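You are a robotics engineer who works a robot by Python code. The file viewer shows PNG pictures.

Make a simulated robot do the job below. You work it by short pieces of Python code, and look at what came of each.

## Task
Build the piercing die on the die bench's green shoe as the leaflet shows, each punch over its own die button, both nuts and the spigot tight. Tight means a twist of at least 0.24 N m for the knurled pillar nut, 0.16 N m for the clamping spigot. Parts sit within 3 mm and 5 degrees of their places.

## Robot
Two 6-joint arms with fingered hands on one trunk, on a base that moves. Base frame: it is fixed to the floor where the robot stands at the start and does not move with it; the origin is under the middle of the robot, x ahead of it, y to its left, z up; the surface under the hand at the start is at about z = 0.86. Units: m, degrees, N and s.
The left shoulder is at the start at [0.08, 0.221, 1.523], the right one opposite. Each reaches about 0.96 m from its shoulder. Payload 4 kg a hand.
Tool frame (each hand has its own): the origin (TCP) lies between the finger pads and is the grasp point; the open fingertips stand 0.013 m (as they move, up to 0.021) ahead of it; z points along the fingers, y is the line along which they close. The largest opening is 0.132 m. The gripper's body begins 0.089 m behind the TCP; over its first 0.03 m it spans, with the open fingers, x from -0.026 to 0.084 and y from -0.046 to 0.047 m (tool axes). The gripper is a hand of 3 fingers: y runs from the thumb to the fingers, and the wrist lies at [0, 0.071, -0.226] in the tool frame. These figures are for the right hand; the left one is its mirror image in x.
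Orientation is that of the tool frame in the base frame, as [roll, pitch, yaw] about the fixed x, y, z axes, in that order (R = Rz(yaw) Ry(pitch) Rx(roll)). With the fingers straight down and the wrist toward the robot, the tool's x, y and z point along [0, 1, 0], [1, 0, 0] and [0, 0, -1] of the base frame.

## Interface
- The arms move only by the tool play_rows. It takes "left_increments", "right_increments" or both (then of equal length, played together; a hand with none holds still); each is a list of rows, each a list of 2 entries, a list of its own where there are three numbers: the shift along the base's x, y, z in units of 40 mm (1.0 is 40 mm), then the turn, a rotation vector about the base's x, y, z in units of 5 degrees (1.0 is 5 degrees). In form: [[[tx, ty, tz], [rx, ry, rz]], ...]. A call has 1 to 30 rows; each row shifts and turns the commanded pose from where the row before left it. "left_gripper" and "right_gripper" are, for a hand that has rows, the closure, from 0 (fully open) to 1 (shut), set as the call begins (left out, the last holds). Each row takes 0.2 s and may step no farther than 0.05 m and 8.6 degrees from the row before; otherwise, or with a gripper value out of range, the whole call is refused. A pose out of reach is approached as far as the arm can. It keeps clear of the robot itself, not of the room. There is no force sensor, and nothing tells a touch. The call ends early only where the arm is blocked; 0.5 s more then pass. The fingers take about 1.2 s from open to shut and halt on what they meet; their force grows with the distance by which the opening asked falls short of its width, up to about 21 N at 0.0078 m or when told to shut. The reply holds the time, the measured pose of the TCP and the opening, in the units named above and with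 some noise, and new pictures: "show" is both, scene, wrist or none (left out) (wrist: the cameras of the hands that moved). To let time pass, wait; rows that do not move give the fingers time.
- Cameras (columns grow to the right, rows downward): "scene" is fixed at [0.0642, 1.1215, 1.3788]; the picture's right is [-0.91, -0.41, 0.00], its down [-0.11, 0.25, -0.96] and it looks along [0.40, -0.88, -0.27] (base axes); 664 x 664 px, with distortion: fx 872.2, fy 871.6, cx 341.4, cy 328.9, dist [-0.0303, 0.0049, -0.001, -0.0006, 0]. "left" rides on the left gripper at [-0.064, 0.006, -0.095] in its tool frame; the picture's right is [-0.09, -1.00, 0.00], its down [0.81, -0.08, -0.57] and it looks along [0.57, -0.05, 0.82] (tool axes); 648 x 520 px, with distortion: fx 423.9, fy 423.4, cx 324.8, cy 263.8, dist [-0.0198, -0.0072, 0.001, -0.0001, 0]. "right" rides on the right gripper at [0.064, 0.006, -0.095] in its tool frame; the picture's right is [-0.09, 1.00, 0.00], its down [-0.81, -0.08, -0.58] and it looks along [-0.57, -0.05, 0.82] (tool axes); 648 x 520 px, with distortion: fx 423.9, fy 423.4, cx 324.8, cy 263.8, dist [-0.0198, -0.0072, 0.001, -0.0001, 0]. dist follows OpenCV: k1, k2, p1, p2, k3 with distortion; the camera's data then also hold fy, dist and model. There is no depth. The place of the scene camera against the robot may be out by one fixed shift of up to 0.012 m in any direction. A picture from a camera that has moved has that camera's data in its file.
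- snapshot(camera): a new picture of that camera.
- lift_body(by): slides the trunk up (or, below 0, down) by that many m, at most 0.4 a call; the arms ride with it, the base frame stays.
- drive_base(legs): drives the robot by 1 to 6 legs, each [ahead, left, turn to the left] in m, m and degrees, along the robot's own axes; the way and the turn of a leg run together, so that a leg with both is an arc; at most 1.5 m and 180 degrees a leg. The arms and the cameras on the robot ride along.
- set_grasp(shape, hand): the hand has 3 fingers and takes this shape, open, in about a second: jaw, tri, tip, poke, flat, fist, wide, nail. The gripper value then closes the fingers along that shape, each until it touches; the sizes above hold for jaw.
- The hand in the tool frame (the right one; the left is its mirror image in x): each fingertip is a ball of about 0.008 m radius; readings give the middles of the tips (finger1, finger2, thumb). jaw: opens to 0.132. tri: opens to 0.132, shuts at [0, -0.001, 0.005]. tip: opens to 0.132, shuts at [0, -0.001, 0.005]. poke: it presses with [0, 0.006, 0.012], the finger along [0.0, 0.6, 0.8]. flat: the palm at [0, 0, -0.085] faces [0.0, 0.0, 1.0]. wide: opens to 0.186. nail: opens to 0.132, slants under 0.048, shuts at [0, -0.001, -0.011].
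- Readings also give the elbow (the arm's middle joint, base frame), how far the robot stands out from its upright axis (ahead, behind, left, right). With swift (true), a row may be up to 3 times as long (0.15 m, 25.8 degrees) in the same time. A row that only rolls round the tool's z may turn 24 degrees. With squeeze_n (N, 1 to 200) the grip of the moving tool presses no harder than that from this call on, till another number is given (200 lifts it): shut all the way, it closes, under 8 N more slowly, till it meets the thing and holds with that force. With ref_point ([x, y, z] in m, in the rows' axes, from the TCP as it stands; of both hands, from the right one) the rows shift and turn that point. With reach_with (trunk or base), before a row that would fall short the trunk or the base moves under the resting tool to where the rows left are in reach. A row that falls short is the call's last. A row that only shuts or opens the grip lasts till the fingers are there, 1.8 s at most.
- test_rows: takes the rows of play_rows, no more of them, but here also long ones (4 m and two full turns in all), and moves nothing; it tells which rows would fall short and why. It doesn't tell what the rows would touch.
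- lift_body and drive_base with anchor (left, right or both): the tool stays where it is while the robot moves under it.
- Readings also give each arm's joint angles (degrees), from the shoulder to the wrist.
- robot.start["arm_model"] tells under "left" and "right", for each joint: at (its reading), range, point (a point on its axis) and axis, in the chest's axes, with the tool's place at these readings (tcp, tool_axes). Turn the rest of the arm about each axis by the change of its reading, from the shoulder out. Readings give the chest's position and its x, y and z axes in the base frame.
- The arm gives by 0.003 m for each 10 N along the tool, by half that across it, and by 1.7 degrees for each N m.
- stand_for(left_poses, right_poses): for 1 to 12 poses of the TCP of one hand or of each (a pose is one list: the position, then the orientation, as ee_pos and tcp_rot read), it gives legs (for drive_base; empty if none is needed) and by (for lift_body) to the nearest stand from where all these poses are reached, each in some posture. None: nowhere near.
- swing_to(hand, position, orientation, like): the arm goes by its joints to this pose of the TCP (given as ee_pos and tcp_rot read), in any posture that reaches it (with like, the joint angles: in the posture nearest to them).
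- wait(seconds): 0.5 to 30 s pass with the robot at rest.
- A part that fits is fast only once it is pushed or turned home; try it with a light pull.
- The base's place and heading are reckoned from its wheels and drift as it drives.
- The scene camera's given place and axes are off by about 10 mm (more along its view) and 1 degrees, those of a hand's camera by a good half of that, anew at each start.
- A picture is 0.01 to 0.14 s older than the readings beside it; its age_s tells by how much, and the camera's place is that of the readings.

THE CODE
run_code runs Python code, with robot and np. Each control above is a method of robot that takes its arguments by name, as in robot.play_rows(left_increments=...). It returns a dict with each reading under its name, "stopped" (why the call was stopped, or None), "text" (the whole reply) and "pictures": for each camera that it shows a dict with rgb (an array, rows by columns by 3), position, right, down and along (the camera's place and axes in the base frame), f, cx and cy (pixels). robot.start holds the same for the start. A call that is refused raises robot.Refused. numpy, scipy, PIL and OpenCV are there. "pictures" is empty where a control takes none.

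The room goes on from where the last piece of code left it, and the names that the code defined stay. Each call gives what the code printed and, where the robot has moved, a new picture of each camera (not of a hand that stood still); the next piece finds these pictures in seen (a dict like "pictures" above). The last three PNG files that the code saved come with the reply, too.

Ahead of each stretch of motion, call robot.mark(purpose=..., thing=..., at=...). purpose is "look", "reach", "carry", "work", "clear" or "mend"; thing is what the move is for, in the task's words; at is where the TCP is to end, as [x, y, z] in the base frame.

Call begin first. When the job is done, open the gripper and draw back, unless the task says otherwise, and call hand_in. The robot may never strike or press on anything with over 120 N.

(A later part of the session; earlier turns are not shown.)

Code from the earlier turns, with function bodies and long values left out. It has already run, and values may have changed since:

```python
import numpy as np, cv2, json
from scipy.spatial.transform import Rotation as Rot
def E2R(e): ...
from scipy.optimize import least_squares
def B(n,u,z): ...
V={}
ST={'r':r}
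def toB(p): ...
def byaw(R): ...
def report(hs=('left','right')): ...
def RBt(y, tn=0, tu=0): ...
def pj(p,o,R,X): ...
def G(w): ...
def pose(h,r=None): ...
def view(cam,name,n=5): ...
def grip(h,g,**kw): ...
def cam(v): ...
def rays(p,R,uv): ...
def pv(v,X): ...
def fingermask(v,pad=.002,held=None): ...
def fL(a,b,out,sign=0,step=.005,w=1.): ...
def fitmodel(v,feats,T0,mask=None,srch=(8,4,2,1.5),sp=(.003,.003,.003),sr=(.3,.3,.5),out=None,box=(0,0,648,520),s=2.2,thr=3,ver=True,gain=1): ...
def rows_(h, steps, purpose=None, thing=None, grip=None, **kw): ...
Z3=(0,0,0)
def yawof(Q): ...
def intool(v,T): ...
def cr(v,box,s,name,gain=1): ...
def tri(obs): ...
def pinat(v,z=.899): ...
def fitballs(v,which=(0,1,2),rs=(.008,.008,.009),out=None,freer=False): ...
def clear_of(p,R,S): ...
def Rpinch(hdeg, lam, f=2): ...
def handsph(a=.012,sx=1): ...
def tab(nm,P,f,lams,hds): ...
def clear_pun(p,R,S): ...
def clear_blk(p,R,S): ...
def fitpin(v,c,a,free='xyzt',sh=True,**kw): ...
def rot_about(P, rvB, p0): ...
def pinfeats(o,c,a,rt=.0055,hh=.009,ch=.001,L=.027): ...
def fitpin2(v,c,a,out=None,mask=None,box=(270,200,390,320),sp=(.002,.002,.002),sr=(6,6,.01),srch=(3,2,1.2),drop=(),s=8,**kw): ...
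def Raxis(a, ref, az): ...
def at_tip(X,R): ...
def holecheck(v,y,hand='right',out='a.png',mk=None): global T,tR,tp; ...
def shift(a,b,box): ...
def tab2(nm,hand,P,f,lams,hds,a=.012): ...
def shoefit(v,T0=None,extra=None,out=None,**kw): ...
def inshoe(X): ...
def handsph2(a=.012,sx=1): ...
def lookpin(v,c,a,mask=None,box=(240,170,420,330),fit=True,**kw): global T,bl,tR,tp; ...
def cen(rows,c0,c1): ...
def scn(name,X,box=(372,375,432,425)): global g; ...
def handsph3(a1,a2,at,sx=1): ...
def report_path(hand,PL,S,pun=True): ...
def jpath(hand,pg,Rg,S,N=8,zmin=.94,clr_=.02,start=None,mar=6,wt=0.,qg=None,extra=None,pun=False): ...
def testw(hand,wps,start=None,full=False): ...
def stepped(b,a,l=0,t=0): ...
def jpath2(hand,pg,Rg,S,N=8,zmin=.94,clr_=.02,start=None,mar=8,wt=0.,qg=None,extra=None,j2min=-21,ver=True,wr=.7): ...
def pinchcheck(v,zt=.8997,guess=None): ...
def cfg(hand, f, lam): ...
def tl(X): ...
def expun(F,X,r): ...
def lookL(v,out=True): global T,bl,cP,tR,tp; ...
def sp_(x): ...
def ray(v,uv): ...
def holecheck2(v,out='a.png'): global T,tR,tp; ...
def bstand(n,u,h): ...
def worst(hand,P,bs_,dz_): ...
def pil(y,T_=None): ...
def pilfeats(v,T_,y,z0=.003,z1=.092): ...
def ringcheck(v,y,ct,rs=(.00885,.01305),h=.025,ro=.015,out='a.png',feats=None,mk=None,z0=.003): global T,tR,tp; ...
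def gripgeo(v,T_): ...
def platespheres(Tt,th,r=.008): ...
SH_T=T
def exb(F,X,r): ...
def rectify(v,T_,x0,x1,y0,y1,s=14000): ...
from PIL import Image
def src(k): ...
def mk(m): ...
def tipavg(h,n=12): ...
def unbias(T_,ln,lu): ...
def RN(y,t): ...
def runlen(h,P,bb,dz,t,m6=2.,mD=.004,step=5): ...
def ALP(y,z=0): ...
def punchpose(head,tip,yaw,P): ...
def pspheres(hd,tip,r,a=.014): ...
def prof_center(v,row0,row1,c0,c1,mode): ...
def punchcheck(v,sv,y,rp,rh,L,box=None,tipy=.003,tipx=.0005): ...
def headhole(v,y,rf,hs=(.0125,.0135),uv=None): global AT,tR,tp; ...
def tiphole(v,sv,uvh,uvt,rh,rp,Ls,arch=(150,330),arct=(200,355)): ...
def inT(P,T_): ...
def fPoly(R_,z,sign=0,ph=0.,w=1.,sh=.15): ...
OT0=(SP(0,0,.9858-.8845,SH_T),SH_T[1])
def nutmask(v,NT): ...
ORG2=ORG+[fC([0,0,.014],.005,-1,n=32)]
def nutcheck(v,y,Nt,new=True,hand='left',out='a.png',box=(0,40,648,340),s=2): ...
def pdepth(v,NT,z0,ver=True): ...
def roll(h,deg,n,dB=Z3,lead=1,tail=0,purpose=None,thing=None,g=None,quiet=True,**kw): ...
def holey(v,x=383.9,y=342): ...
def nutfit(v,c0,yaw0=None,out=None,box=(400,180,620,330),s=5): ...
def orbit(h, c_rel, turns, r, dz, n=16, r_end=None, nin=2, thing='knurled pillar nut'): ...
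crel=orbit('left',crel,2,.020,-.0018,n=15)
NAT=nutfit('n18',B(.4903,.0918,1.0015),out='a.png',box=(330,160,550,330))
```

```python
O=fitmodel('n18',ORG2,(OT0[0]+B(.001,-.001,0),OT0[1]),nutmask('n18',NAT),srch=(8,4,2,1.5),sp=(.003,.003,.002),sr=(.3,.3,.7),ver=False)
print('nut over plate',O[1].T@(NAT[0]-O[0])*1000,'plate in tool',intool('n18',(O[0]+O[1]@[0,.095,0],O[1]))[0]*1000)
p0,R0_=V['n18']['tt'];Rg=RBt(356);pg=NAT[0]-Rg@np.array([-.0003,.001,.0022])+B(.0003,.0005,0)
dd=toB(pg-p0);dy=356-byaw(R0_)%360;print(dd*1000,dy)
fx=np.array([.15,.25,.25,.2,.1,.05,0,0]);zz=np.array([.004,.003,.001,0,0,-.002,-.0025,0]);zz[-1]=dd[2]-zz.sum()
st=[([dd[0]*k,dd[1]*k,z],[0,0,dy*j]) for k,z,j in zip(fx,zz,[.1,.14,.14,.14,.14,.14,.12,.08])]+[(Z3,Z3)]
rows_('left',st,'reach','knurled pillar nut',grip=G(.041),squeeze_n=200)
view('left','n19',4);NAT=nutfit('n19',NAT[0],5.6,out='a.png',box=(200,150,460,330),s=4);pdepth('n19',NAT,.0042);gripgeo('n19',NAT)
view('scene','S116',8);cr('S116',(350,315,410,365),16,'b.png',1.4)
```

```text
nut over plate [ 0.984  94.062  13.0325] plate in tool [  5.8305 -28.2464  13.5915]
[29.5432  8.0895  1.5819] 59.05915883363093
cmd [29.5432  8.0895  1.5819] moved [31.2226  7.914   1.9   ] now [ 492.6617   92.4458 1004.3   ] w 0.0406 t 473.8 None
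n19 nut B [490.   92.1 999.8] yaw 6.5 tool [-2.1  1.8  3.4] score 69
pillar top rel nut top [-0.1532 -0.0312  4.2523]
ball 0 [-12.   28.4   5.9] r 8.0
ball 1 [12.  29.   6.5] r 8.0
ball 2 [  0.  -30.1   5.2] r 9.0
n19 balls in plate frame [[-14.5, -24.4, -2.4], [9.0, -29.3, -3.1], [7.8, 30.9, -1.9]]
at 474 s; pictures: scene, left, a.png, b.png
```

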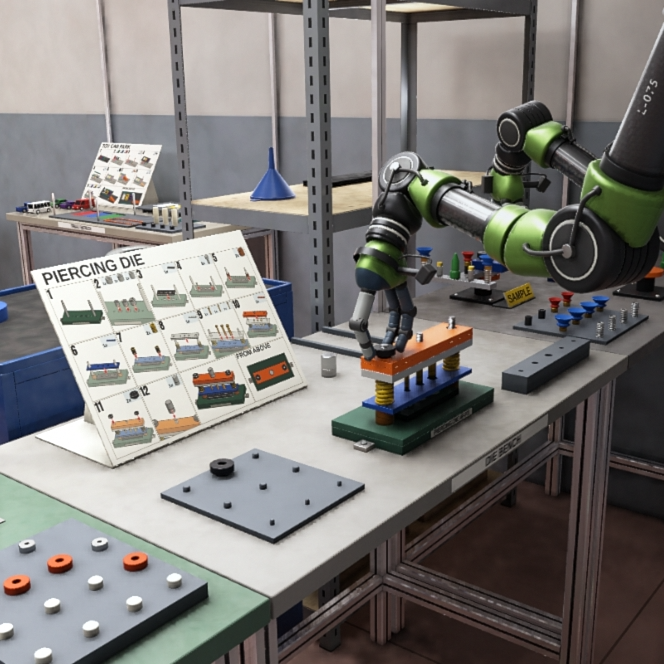

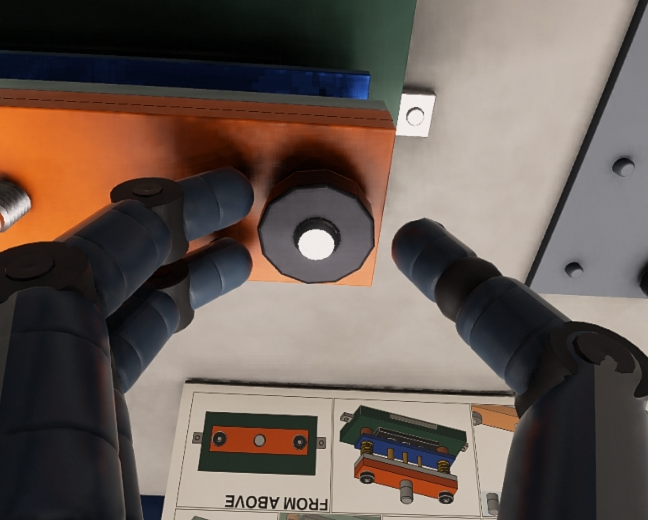

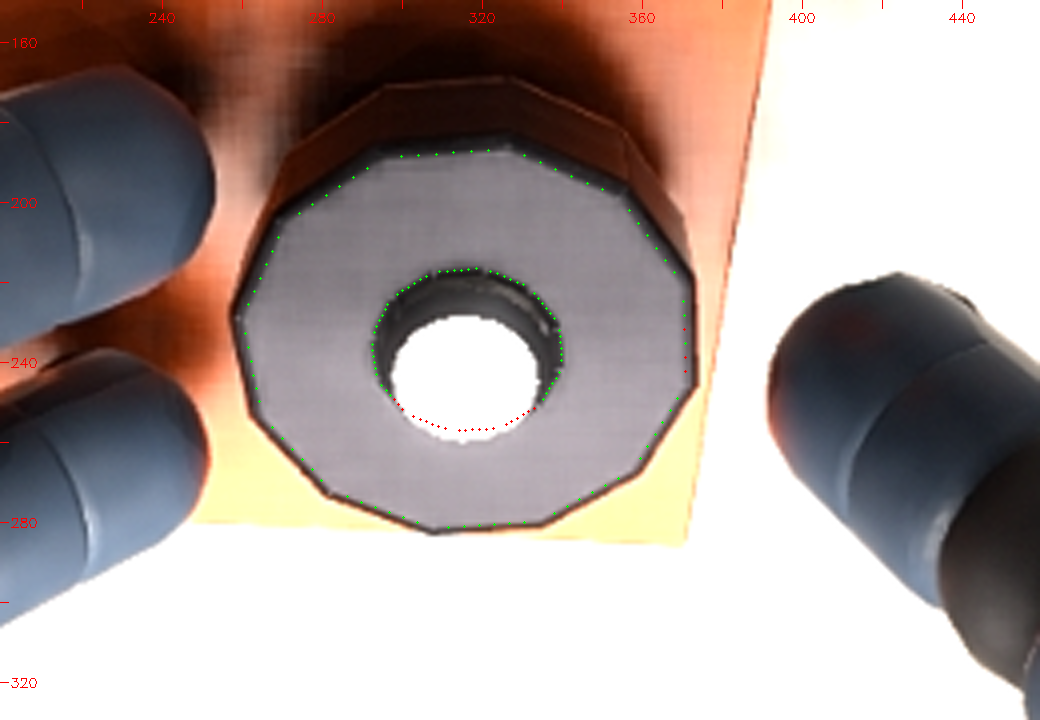

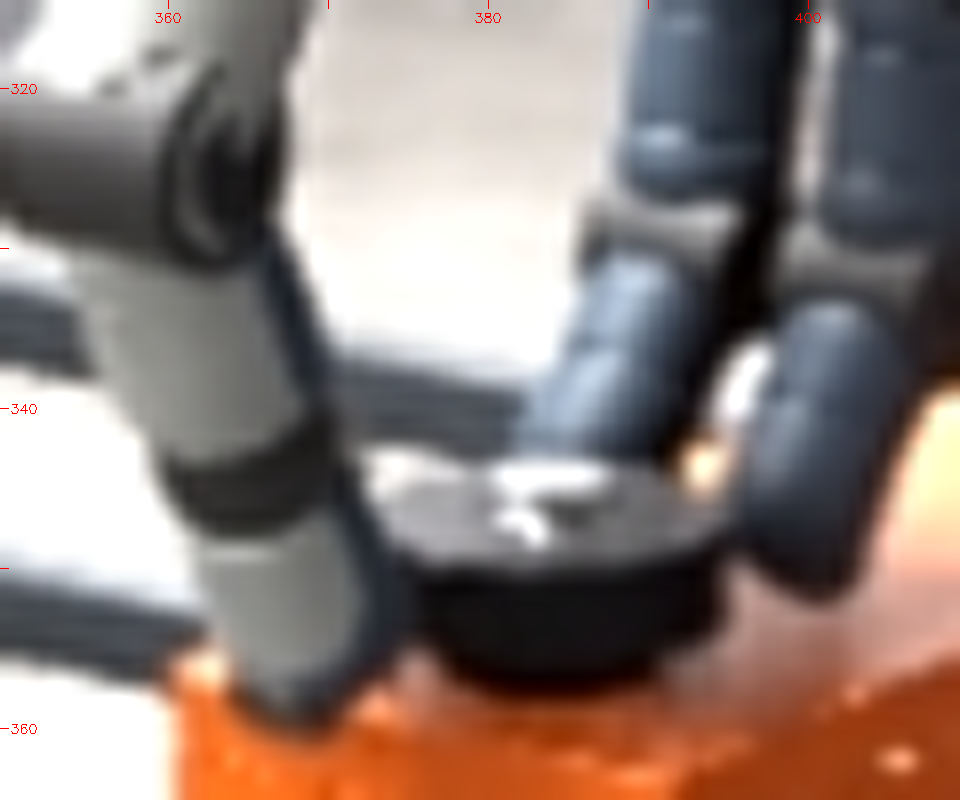

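```python
rows_('left',[([-.0012,-.0005,-.001],Z3),([-.0004,-.0002,-.0005],Z3)],'reach','knurled pillar nut')
def yaws(h,n=6):
    out=[]
    for i in range(n):
        r=robot.snapshot(camera=h)
        if h+'_tcp_rot' in r: out.append(byaw(E2R(r[h+'_tcp_rot']))%360)
    return np.array(out)
print([k for k in ST['r'].keys()])
roll('left',-24,5,lead=1,purpose='work',thing='knurled pillar nut',g=1,squeeze_n=200)
print(ST['r']['left_fingertips'])
view('left','n20',4);NAT=nutfit('n20',NAT[0],None,out='a.png',box=(200,150,460,330),s=4);pdepth('n20',NAT,.0042)
```

```text
cmd [-1.6 -0.7 -1.5] moved [-1.1747 -1.6    -0.3   ] now [ 491.487    90.8458 1004.    ] w 0.0406 t 474.3 None
['stopped', 'text', 'time', 'left_ee_pos', 'left_tcp_rot', 'left_grip_width', 'left_shape', 'left_fingertips', 'left_joint angles', 'left_elbow', 'right_ee_pos', 'right_tcp_rot', 'right_grip_width', 'right_shape', 'right_fingertips', 'right_joint angles', 'right_elbow', "left joints allow a turn about the tool's z of", 'trunk travel left (down, up)', 'robot x, y, heading', 'stands out', 'chest position', 'chest axes', 'pictures']
-24: yaw 332.2 [ 494.3   91.  1000.6] w 0.0222 j6,7 [-95.6, -105.6] dt 2.4 None
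[[-0.0125, 0.0192, 0.0059], [0.0123, 0.0118, 0.0036], [0.0002, -0.0163, 0.002]]
n20 nut B [491.1  91.5 999.4] yaw 2.5 tool [-3.   1.1  1.2] score 44
pillar top rel nut top [-0.0804  0.1394  4.1312]
at 477 s; pictures: scene, left, a.png
```

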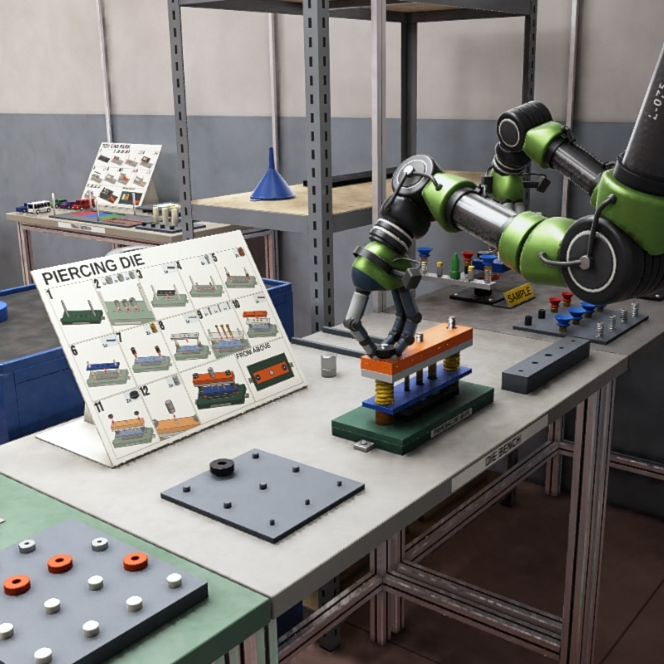

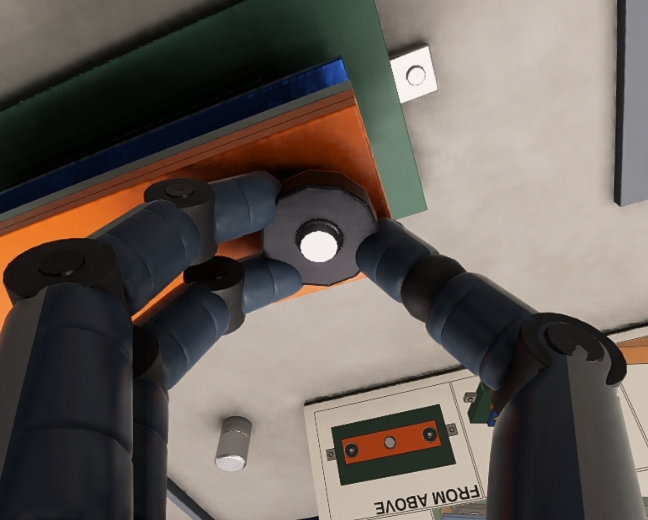

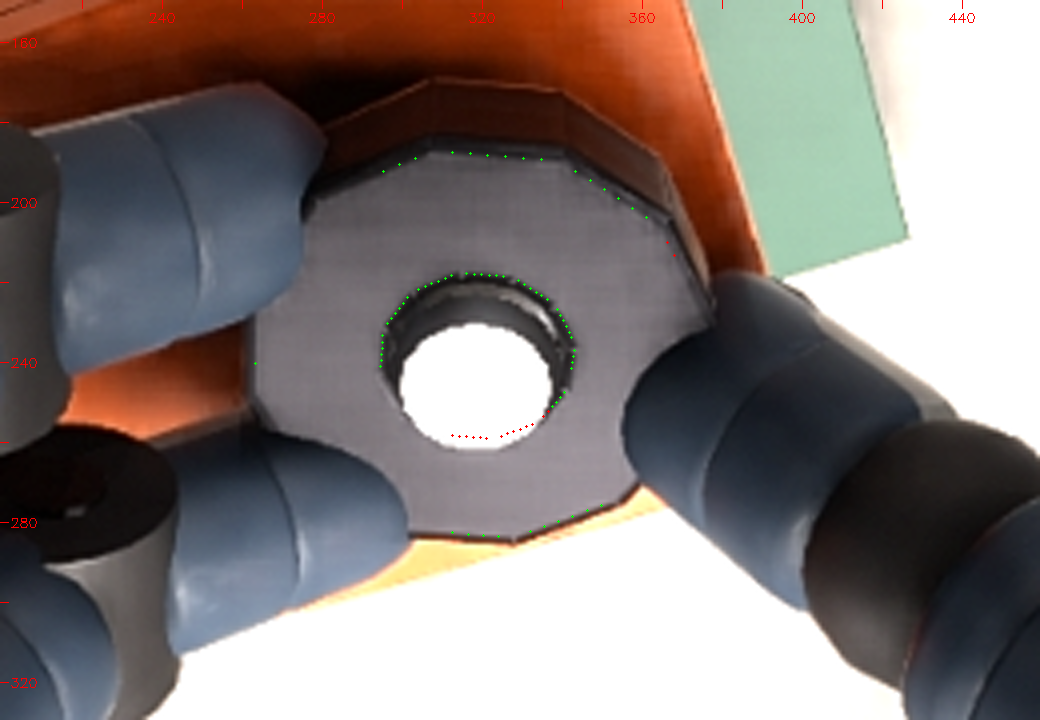

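```python
def handrel(v,NT,ver=True):
    O=fitmodel(v,ORG2+[fL([-.028,-.11,-.018],[-.028,.11,-.018],[-1,0,0],0)][:0],(OT0[0]+B(.001,.0,0),OT0[1]),nutmask(v,NT),srch=(8,4,2,1.5),sp=(.003,.003,.002),sr=(.5,.5,2),ver=False)
    tp,tR=V[v]['tt'];Q=O[1].T@tR;y=np.degrees(np.arctan2(Q[1,0],Q[0,0]))%360
    if ver: print(v,'hand yaw rel plate %.2f'%y,'reading %.2f'%(byaw(tR)%360),'plate %.2f'%yawof(O[1]),'tilt',np.degrees(Q[:2,2]).round(2),'nut yaw rel plate %.1f'%((yawof(NT[1])-yawof(O[1]))%30),'tcp',(O[1].T@(tp-O[0])*1000).round(1))
    return y
for v in ('n12','n13','n14','n18','n19','n20'):
    NT_=(B(.4905,.0918,{'n12':1.0077,'n13':1.007,'n14':1.007}.get(v,.9996)),NAT[1]);handrel(v,NT_)
r=robot.snapshot(camera='left');print(r.keys())
print(ST['r']["left joints allow a turn about the tool's z of"],ST['r']['trunk travel left (down, up)'])
```

```text
n12 hand yaw rel plate 0.49 reading 358.24 plate -2.25 tilt [-0.09 -0.21] nut yaw rel plate 4.8 tcp [ 0.9 95.8 17.9]
n13 hand yaw rel plate 270.42 reading 268.03 plate -2.39 tilt [0.09 0.24] nut yaw rel plate 4.9 tcp [ 0.2 93.5 18.4]
n14 hand yaw rel plate 290.13 reading 287.88 plate -2.25 tilt [0.58 0.11] nut yaw rel plate 4.8 tcp [-43.8  79.   18.7]
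n18 hand yaw rel plate 299.00 reading 296.94 plate -2.06 tilt [ 0.55 -0.04] nut yaw rel plate 4.6 tcp [-27.6  86.4  13.3]
n19 hand yaw rel plate 358.20 reading 356.16 plate -2.04 tilt [-0.56 -0.53] nut yaw rel plate 4.6 tcp [ 2.5 95.9 18.1]
n20 hand yaw rel plate 335.63 reading 332.25 plate -3.39 tilt [-0.18  0.04] nut yaw rel plate 5.9 tcp [ 3.7 93.9 15. ]
dict_keys(['stopped', 'text', 'taken', 'pictures'])
[60.0, -30.0] [-0.795, 0.045]
at 477 s; pictures: none, as the robot has not moved
```

```python
view('left','n20',8);view('scene','S117',8)
robot.mark(purpose='clear',thing='knurled pillar nut',at=[float(x) for x in pose('left')[0]])
grip('left',G(.042))
view('left','n21',8);view('scene','S118',8);report(['left'])
NT2=nutfit('n21',NAT[0],None,out='a.png',box=(200,150,460,330),s=4);pdepth('n21',NT2,.0042);handrel('n21',NT2);handrel('n20',NAT)
def relmotion(v0,v1,zf=None,extra=None):
    # motion of the hand camera between two views from tracked background points
    g0,g1=[cv2.cvtColor(V[v]['rgb'],cv2.COLOR_RGB2GRAY) for v in (v0,v1)]
    m=1-cv2.dilate(fingermask(v0,.006)|fingermask(v1,.006),np.ones((15,15),np.uint8))
    pts=cv2.goodFeaturesToTrack(g0,400,.01,6,mask=m);p1,ok,_=cv2.calcOpticalFlowPyrLK(g0,g1,pts,None,winSize=(21,21),maxLevel=3)
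    pb,ok2,_=cv2.calcOpticalFlowPyrLK(g1,g0,p1,None,winSize=(21,21),maxLevel=3);k=(ok[:,0]&ok2[:,0]).astype(bool)&(np.linalg.norm(pb-pts,axis=2)[:,0]<.2)
    return pts[k,0],p1[k,0]
a,b_=relmotion('n20','n21');im=V['n20']['rgb'].copy();im=cv2.resize(im,None,fx=2,fy=2)
for p,q in zip(a,b_): cv2.line(im,tuple((p*2).astype(int)),tuple(((p+(q-p)*3)*2).astype(int)),(255,0,255),1);cv2.circle(im,tuple((p*2).astype(int)),2,(0,255,0),-1)
Image.fromarray(im).save('b.png');print(len(a))
```

```text
w 0.0433 [[-0.012, 0.0288, 0.0057], [0.0119, 0.0305, 0.0048], [-0.0002, -0.0296, 0.0031]] None 478.1
left B [0.4924 0.0914 1.0016] byaw 332.10 z [-0.0053 -0.0005 -1.    ] w 0.0433 [-31.0, 10.6, 0.0, 93.6, -39.6, -95.6, -105.9]
t 478.1 stopped None base [-0.0116, -0.0525, -1.0] chest z 1.543
n21 nut B [ 492.    90.8 1000.3] yaw 2.9 tool [-0.1  0.8  1.3] score 64
pillar top rel nut top [-0.1848 -0.0409  4.4323]
n21 hand yaw rel plate 334.47 reading 332.10 plate -2.37 tilt [-0.34 -0.06] nut yaw rel plate 5.2 tcp [ 0.8 94.7 15.1]
n20 hand yaw rel plate 335.50 reading 332.25 plate -3.26 tilt [-0.23 -0.05] nut yaw rel plate 5.8 tcp [ 4.  93.9 14.2]
83
at 478 s; pictures: scene, left, a.png, b.png
```

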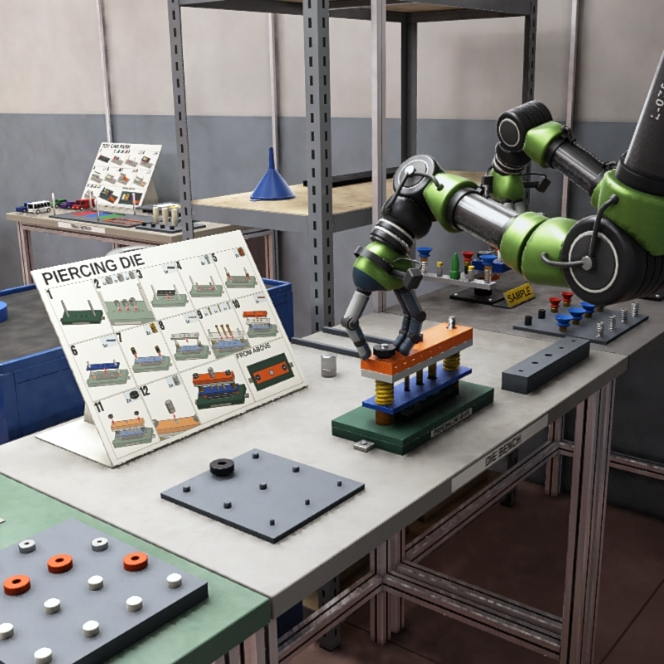

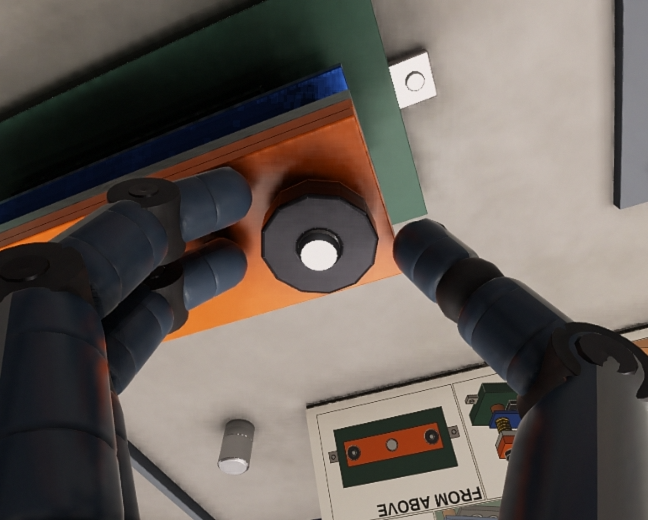

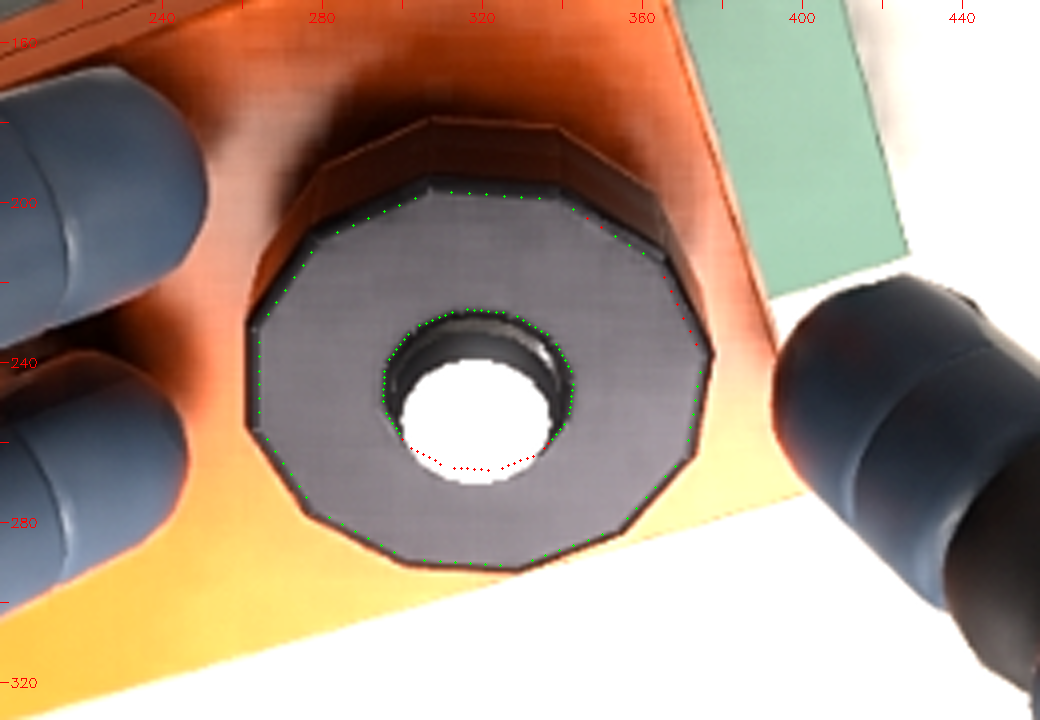

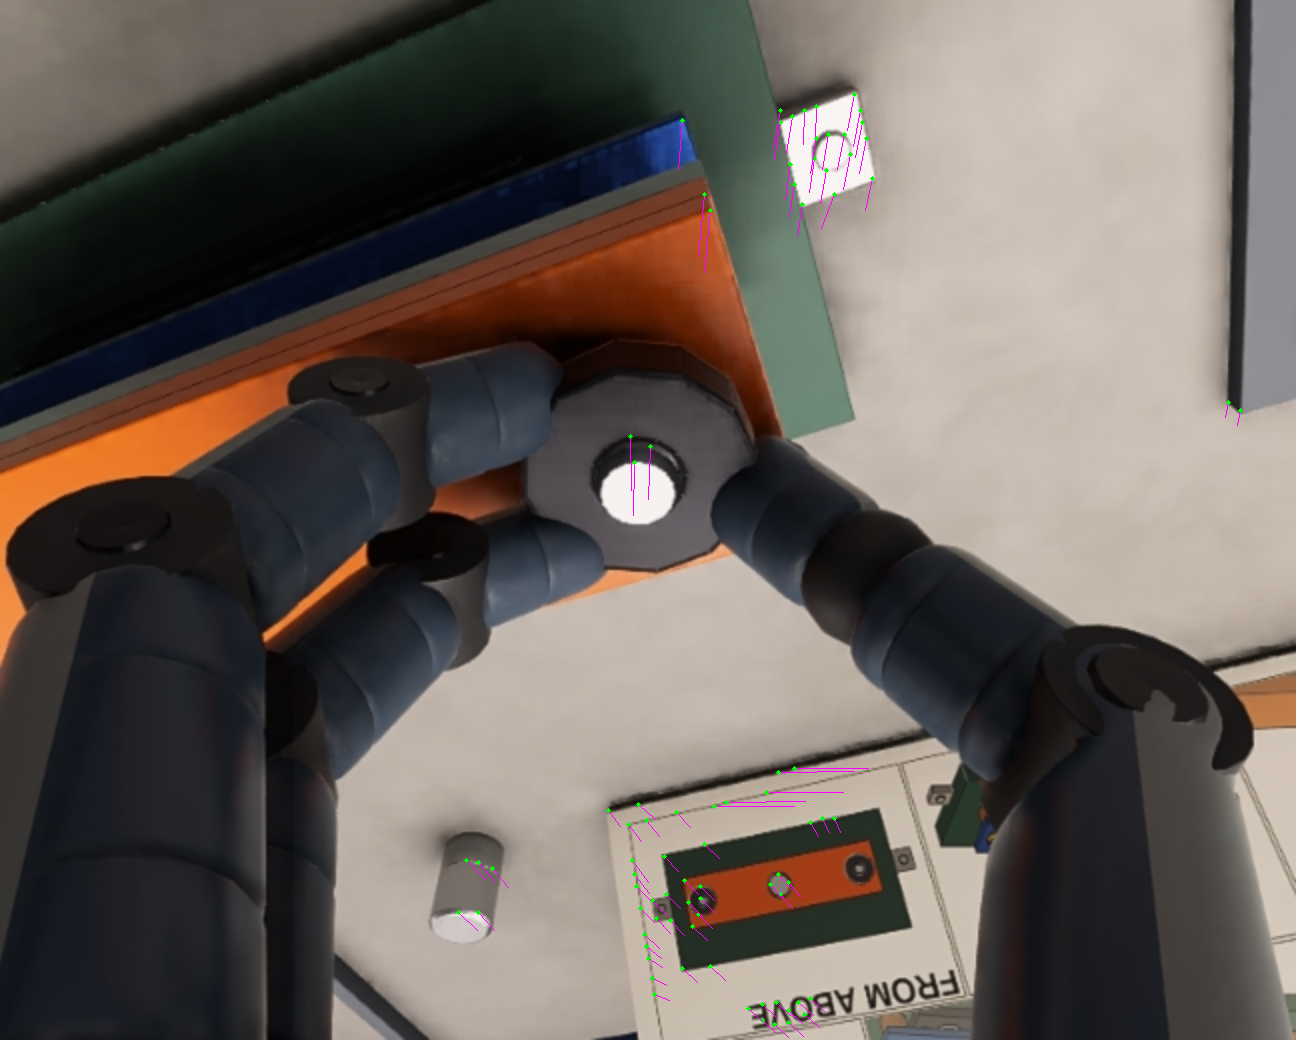

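```python
def depth_model(v,uv):
    # nearest hit with simple models of the die, the leaflet and the table
    o,R=cam(v);D=rays(V[v],R,uv);out=[]
    for d in D:
        best=None
        def hit(z): return o+d*((z-o[2])/d[2])
        for z,hx,hy,x0 in ((.9858,.029,.116,0),(.9155,.029,.116,0),(.8845,.066,.136,.005)):
            X=hit(z);L=SH_T[1].T@(X-SH_T[0])
            if abs(L[0]-x0)<hx and abs(L[1])<hy: best=X;break
        if best is None:
            X=hit(.8597);b=toB(X)
            if b[0]>.724:
                nrm=B(-np.sin(np.radians(LEAF_A)),0,np.cos(np.radians(LEAF_A)));t=((B(.724,0,.8597)-o)@nrm)/(d@nrm);Y=o+d*t
                if -.016<toB(Y)[1]<.405: X=Y
            best=X
        out.append(best)
    return np.array(out)
LEAF_A=58
def springback(v0,v1,NT=None):
    a,b_=relmotion(v0,v1);X=depth_model(v0,a);o,R=cam(v0);tp,tR=V[v0]['tt']
    if NT is not None:
        k=np.linalg.norm(a-pv(v0,NT[0][None])[0],axis=1)<32;o_=o;Dk=rays(V[v0],R,a[k]);X[k]=o+Dk*((NT[0][2]+.002-o[2])/Dk[:,2])[:,None]
    def f(x):
        Q=Rot.from_rotvec(x[3:]).as_matrix();return (pj(V[v0],tp+x[:3]+Q@(o-tp),Q@R,X)-b_).ravel()
    s=least_squares(f,np.zeros(6),loss='cauchy',f_scale=.25,x_scale=[.001]*3+[.003]*3);e=f(s.x).reshape(-1,2);inl=np.linalg.norm(e,axis=1)<.6
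    J=s.jac;C=np.linalg.inv(J.T@J)*.25**2
    print('shift B mm',toB(s.x[:3])*1000,'rot B deg',np.degrees(toB(s.x[3:])),'sd yaw %.2f'%np.degrees(np.sqrt(C[5,5])),'inl',inl.sum(),len(inl),'twist Nm %.2f'%(-np.degrees(s.x[5])/1.7));return s.x
for LEAF_A in (50,58,66): springback('n20','n21',NAT)
LEAF_A=58
cr('S117',(355,325,485,400),8,'a.png',1.3);cr('S118',(355,325,485,400),8,'b.png',1.3)
```

```text
shift B mm [-2.7797  1.0536  0.2159] rot B deg [ 0.0674  0.1324 -0.4252] sd yaw 0.01 inl 64 83 twist Nm 0.25
shift B mm [-2.7906  1.0475  0.2254] rot B deg [ 0.0696  0.1292 -0.427 ] sd yaw 0.01 inl 65 83 twist Nm 0.25
shift B mm [-2.7982  1.071   0.2692] rot B deg [ 0.0585  0.1329 -0.432 ] sd yaw 0.01 inl 65 83 twist Nm 0.25
at 478 s; pictures: a.png, b.png
```

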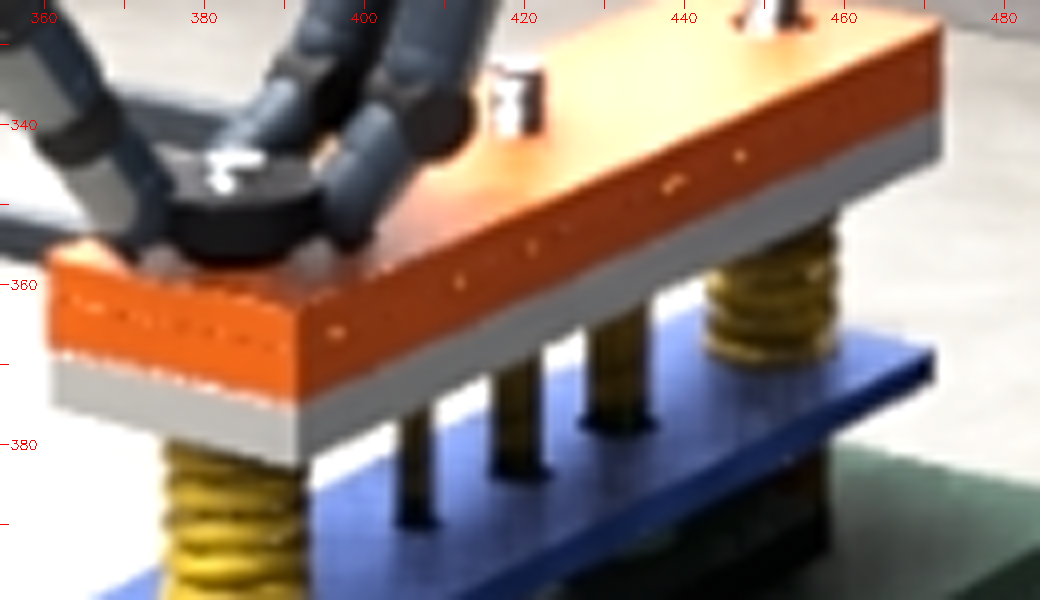

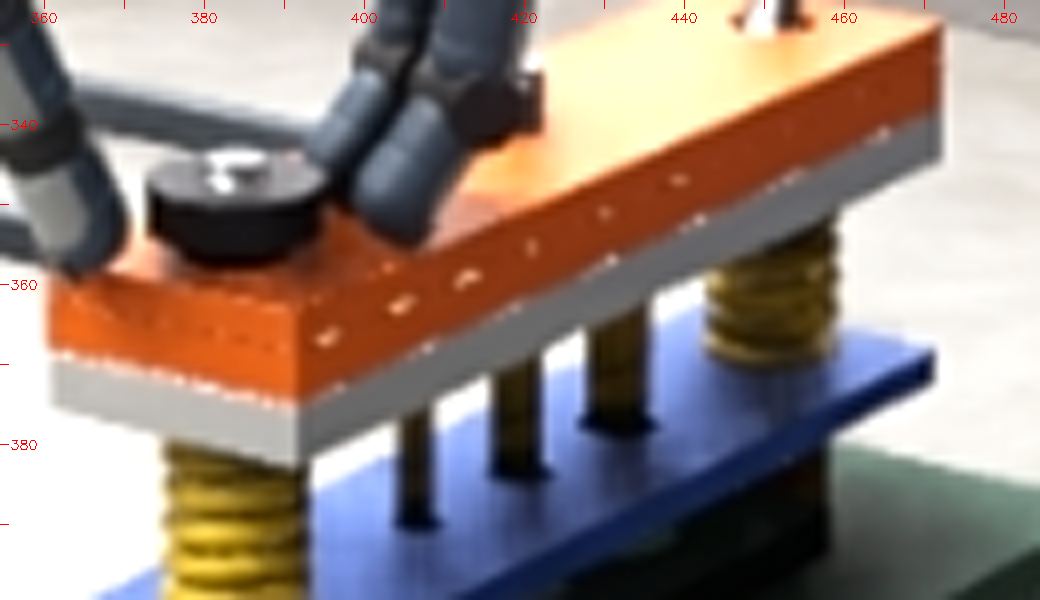

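```python
roll('left',-36,6,lead=1,purpose='work',thing='knurled pillar nut',g=1,squeeze_n=200)
print(ST['r']['left_fingertips'])
view('left','n22',8);NAT=nutfit('n22',NT2[0],None,out='a.png',box=(200,150,460,330),s=4);pdepth('n22',NAT,.0042);handrel('n22',NAT)
view('scene','S119',8);cr('S119',(350,315,410,365),16,'b.png',1.4)
```

```text
-36: yaw 296.8 [ 493.    92.4 1001. ] w 0.021 j6,7 [-76.2, -137.0] dt 2.6 None
[[-0.0125, 0.0163, 0.0054], [0.0114, 0.013, 0.0039], [0.0001, -0.0173, 0.0026]]
n22 nut B [ 492.2   91.2 1000.3] yaw 8.7 tool [0.7 1.3 0.7] score 2
pillar top rel nut top [0.2899 0.1822 1.1147]
n22 hand yaw rel plate 298.91 reading 296.84 plate -2.07 tilt [-0.45 -0.52] nut yaw rel plate 10.7 tcp [ 3.5 93.2 11.3]
at 481 s; pictures: scene, left, a.png, b.png
```

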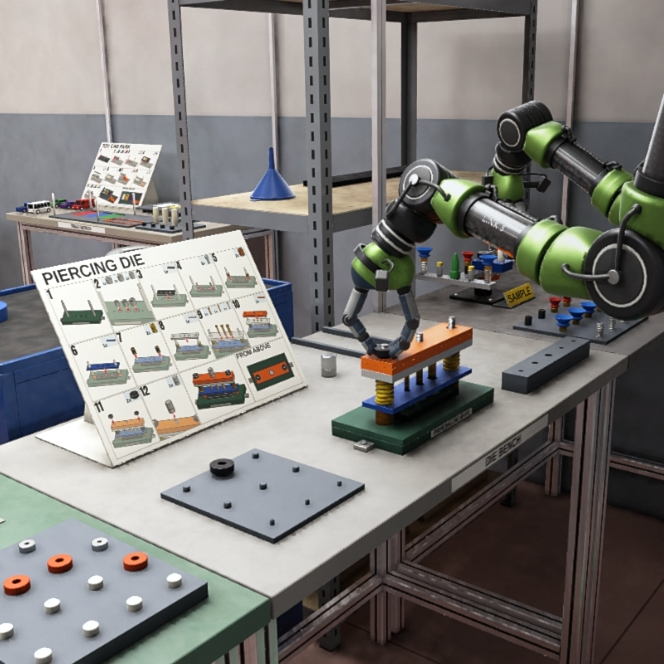

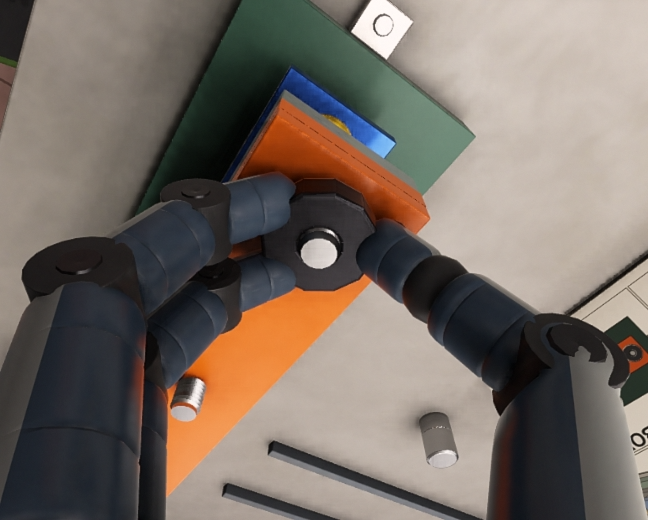

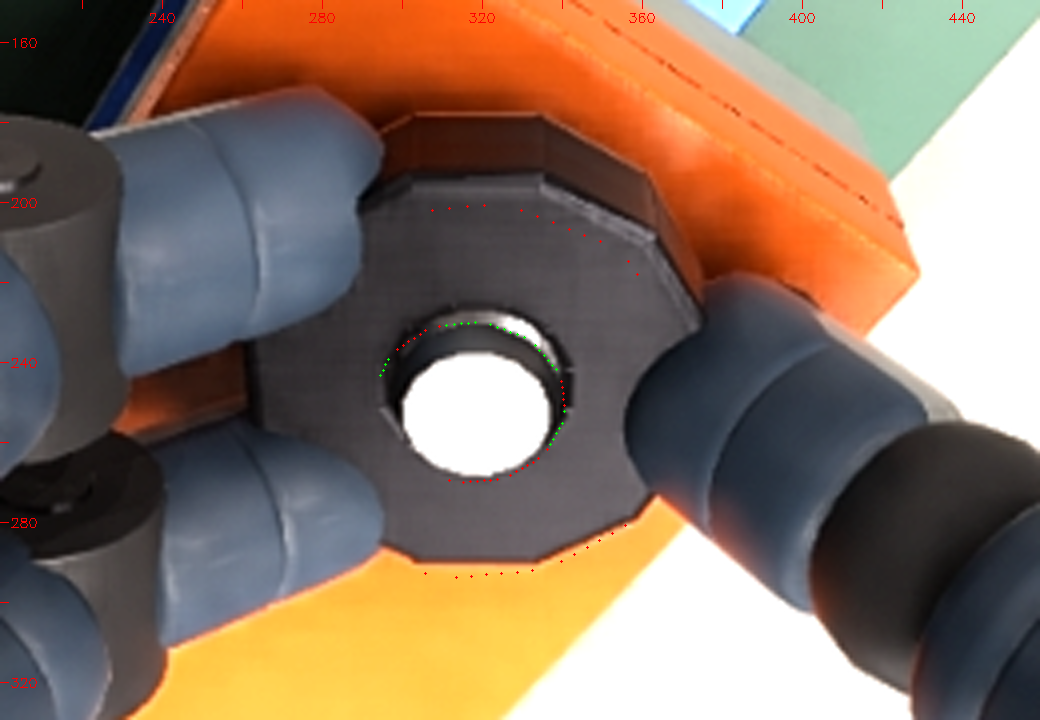

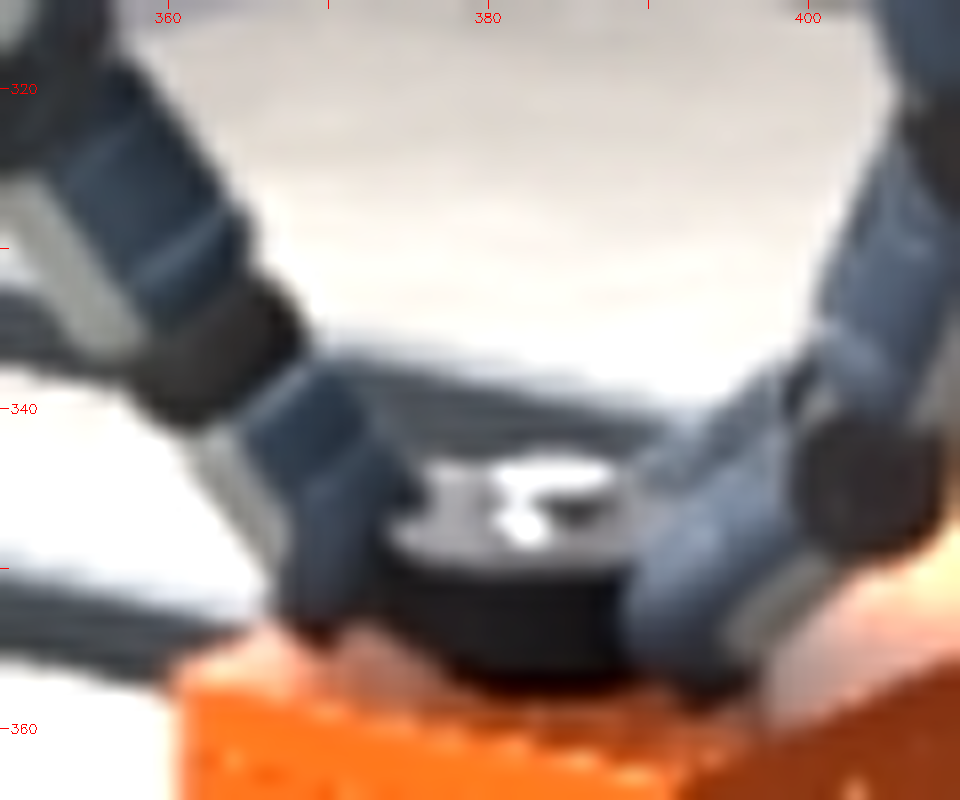

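```python
robot.mark(purpose='clear',thing='knurled pillar nut',at=[float(x) for x in pose('left')[0]])
grip('left',G(.042))
view('left','n23',8);view('scene','S120',8);report(['left'])
NT3=nutfit('n23',NT2[0],None,out='a.png',box=(200,150,460,330),s=4);pdepth('n23',NT3,.0042);handrel('n23',NT3)
x=springback('n22','n23',(NT2[0],NT2[1]))
a,b_=relmotion('n22','n23');im=cv2.resize(V['n22']['rgb'].copy(),None,fx=2,fy=2)
for p,q in zip(a,b_): cv2.line(im,tuple((p*2).astype(int)),tuple(((p+(q-p)*3)*2).astype(int)),(255,0,255),1);cv2.circle(im,tuple((p*2).astype(int)),2,(0,255,0),-1)
Image.fromarray(im).save('b.png')
```

```text
w 0.0427 [[-0.0123, 0.0285, 0.0054], [0.0125, 0.0311, 0.0047], [-0.0005, -0.0304, 0.0043]] None 481.9
left B [0.4924 0.0922 1.0032] byaw 296.29 z [-0.0081 -0.0016 -1.    ] w 0.0427 [-28.2, 4.9, 0.0, 100.9, -26.6, -76.0, -137.8]
t 481.9 stopped None base [-0.0115, -0.0525, -1.0] chest z 1.5424
n23 nut B [ 492.1   90.  1001.6] yaw 29.8 tool [1.8 1.2 1.6] score 48
pillar top rel nut top [-0.2136  0.065   4.4609]
n23 hand yaw rel plate 298.37 reading 296.29 plate -2.08 tilt [-0.56 -0.04] nut yaw rel plate 1.9 tcp [ 0.7 93.6 15.5]
Traceback (most recent call last):
  File "code367", line 5, in <module>
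    x=springback('n22','n23',(NT2[0],NT2[1]))
  File "code365", line 22, in springback
    k=np.linalg.norm(a-pv(v0,NT[0][None])[0],axis=1)<32;o_=o;Dk=rays(V[v0],R,a[k]);X[k]=o+Dk*((NT[0][2]+.002-o[2])/Dk[:,2])[:,None]
                                                                ~~~~^^^^^^^^^^^^^^
  File "code21", line 8, in rays
    K,D=KD(p);n=cv2.undistortPoints(np.array(uv,float).reshape(-1,1,2),K,D).reshape(-1,2)
                ~~~~~~~~~~~~~~~~~~~^^^^^^^^^^^^^^^^^^^^^^^^^^^^^^^^^^^^^^^^
cv2.error: OpenCV(4.12.0) /io/opencv/modules/calib3d/src/undistort.dispatch.cpp:347: error: (-215:Assertion failed) CV_IS_MAT(_src) && CV_IS_MAT(_dst) && (_src->rows == 1 || _src->cols == 1) && (_dst->rows == 1 || _dst->cols == 1) && _src->cols + _src->rows - 1 == _dst->rows + _dst->cols - 1 && (CV_MAT_TYPE(_src->type) == CV_32FC2 || CV_MAT_TYPE(_src->type) == CV_64FC2) && (CV_MAT_TYPE(_dst->type) == CV_32FC2 || CV_MAT_TYPE(_dst->type) == CV_64FC2) in function 'cvUndistortPointsInternal'
at 482 s; pictures: scene, left, a.png
```

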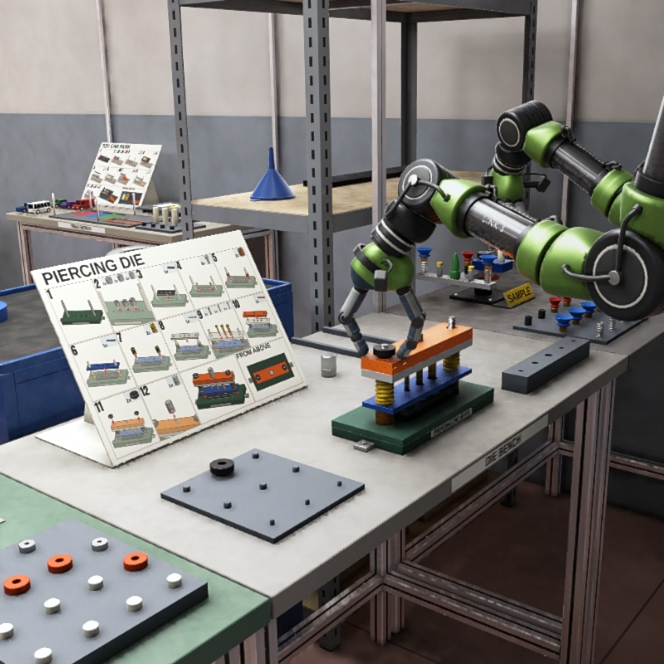

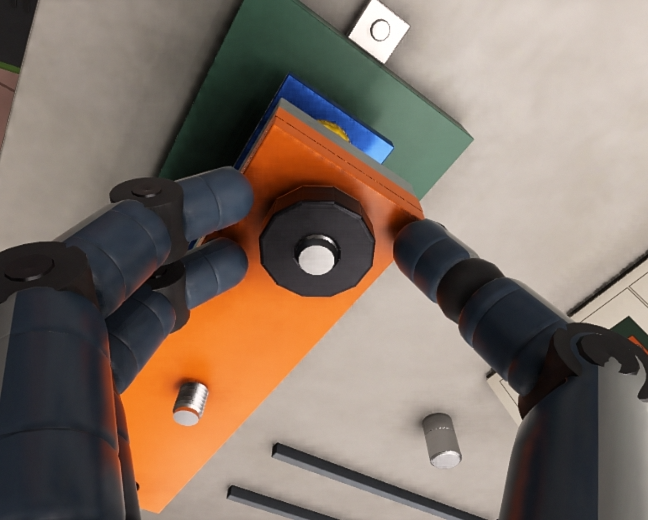

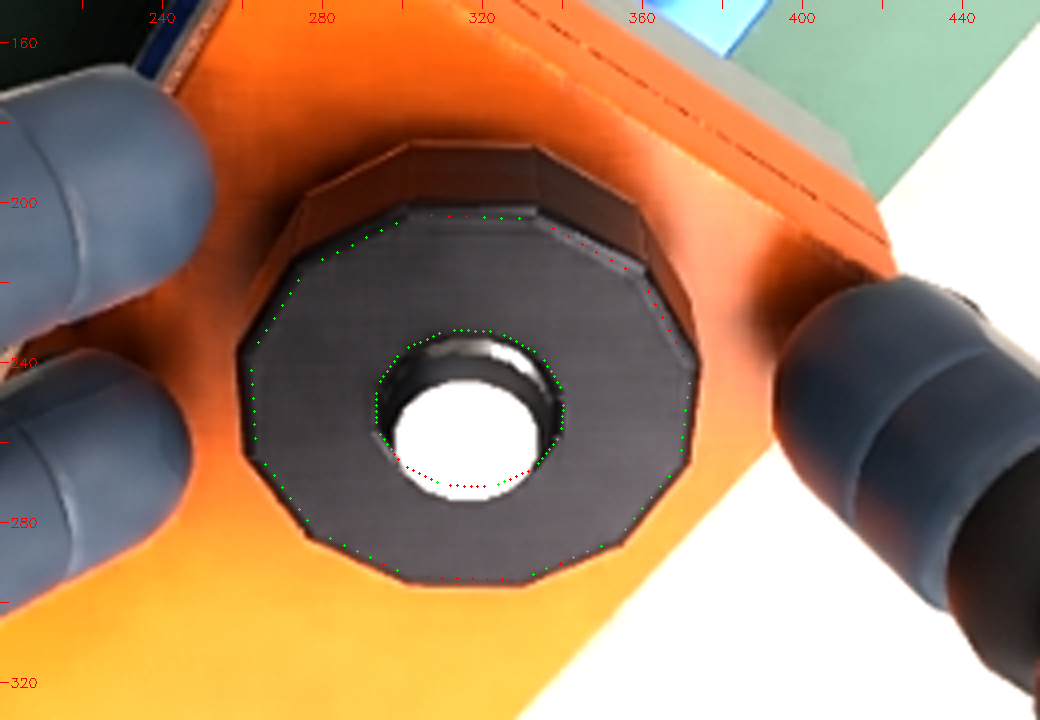

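```python
def springback(v0,v1,NT=None,out=None,rad=32,dz=.002):
    a,b_=relmotion(v0,v1);X=depth_model(v0,a);o,R=cam(v0);tp,tR=V[v0]['tt']
    if NT is not None:
        k=np.linalg.norm(a-pv(v0,NT[0][None])[0],axis=1)<rad
        if k.any(): Dk=rays(V[v0],R,a[k]);X[k]=o+Dk*((NT[0][2]+dz-o[2])/Dk[:,2])[:,None]
    def f(x):
        Q=Rot.from_rotvec(x[3:]).as_matrix();return (pj(V[v0],tp+x[:3]+Q@(o-tp),Q@R,X)-b_).ravel()
    s=least_squares(f,np.zeros(6),loss='cauchy',f_scale=1,x_scale=[.001]*3+[.003]*3)
    s=least_squares(f,s.x,loss='cauchy',f_scale=.25,x_scale=[.001]*3+[.003]*3);e=f(s.x).reshape(-1,2);inl=np.linalg.norm(e,axis=1)<.6
    J=s.jac;C=np.linalg.inv(J.T@J)*.25**2
    print('shift B mm',toB(s.x[:3])*1000,'rot B deg',np.degrees(toB(s.x[3:])),'sd yaw %.2f'%np.degrees(np.sqrt(C[5,5])),'inl',inl.sum(),len(inl),'twist Nm %.2f'%(-np.degrees(s.x[5])/1.7))
    if out:
        im=cv2.resize(V[v0]['rgb'].copy(),None,fx=2,fy=2)
        for p,q,i in zip(a,b_,inl): cv2.line(im,tuple((p*2).astype(int)),tuple(((p+(q-p)*3)*2).astype(int)),(255,0,255),1);cv2.circle(im,tuple((p*2).astype(int)),2,(0,255,0) if i else (255,0,0),-1)
        Image.fromarray(im).save(out)
    return s.x
x=springback('n22','n23',NT2,'b.png')
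```

```text
shift B mm [-0.3618  3.1712  0.3969] rot B deg [-0.2107  0.16   -0.7207] sd yaw 0.02 inl 19 55 twist Nm 0.42
at 482 s; pictures: b.png
```

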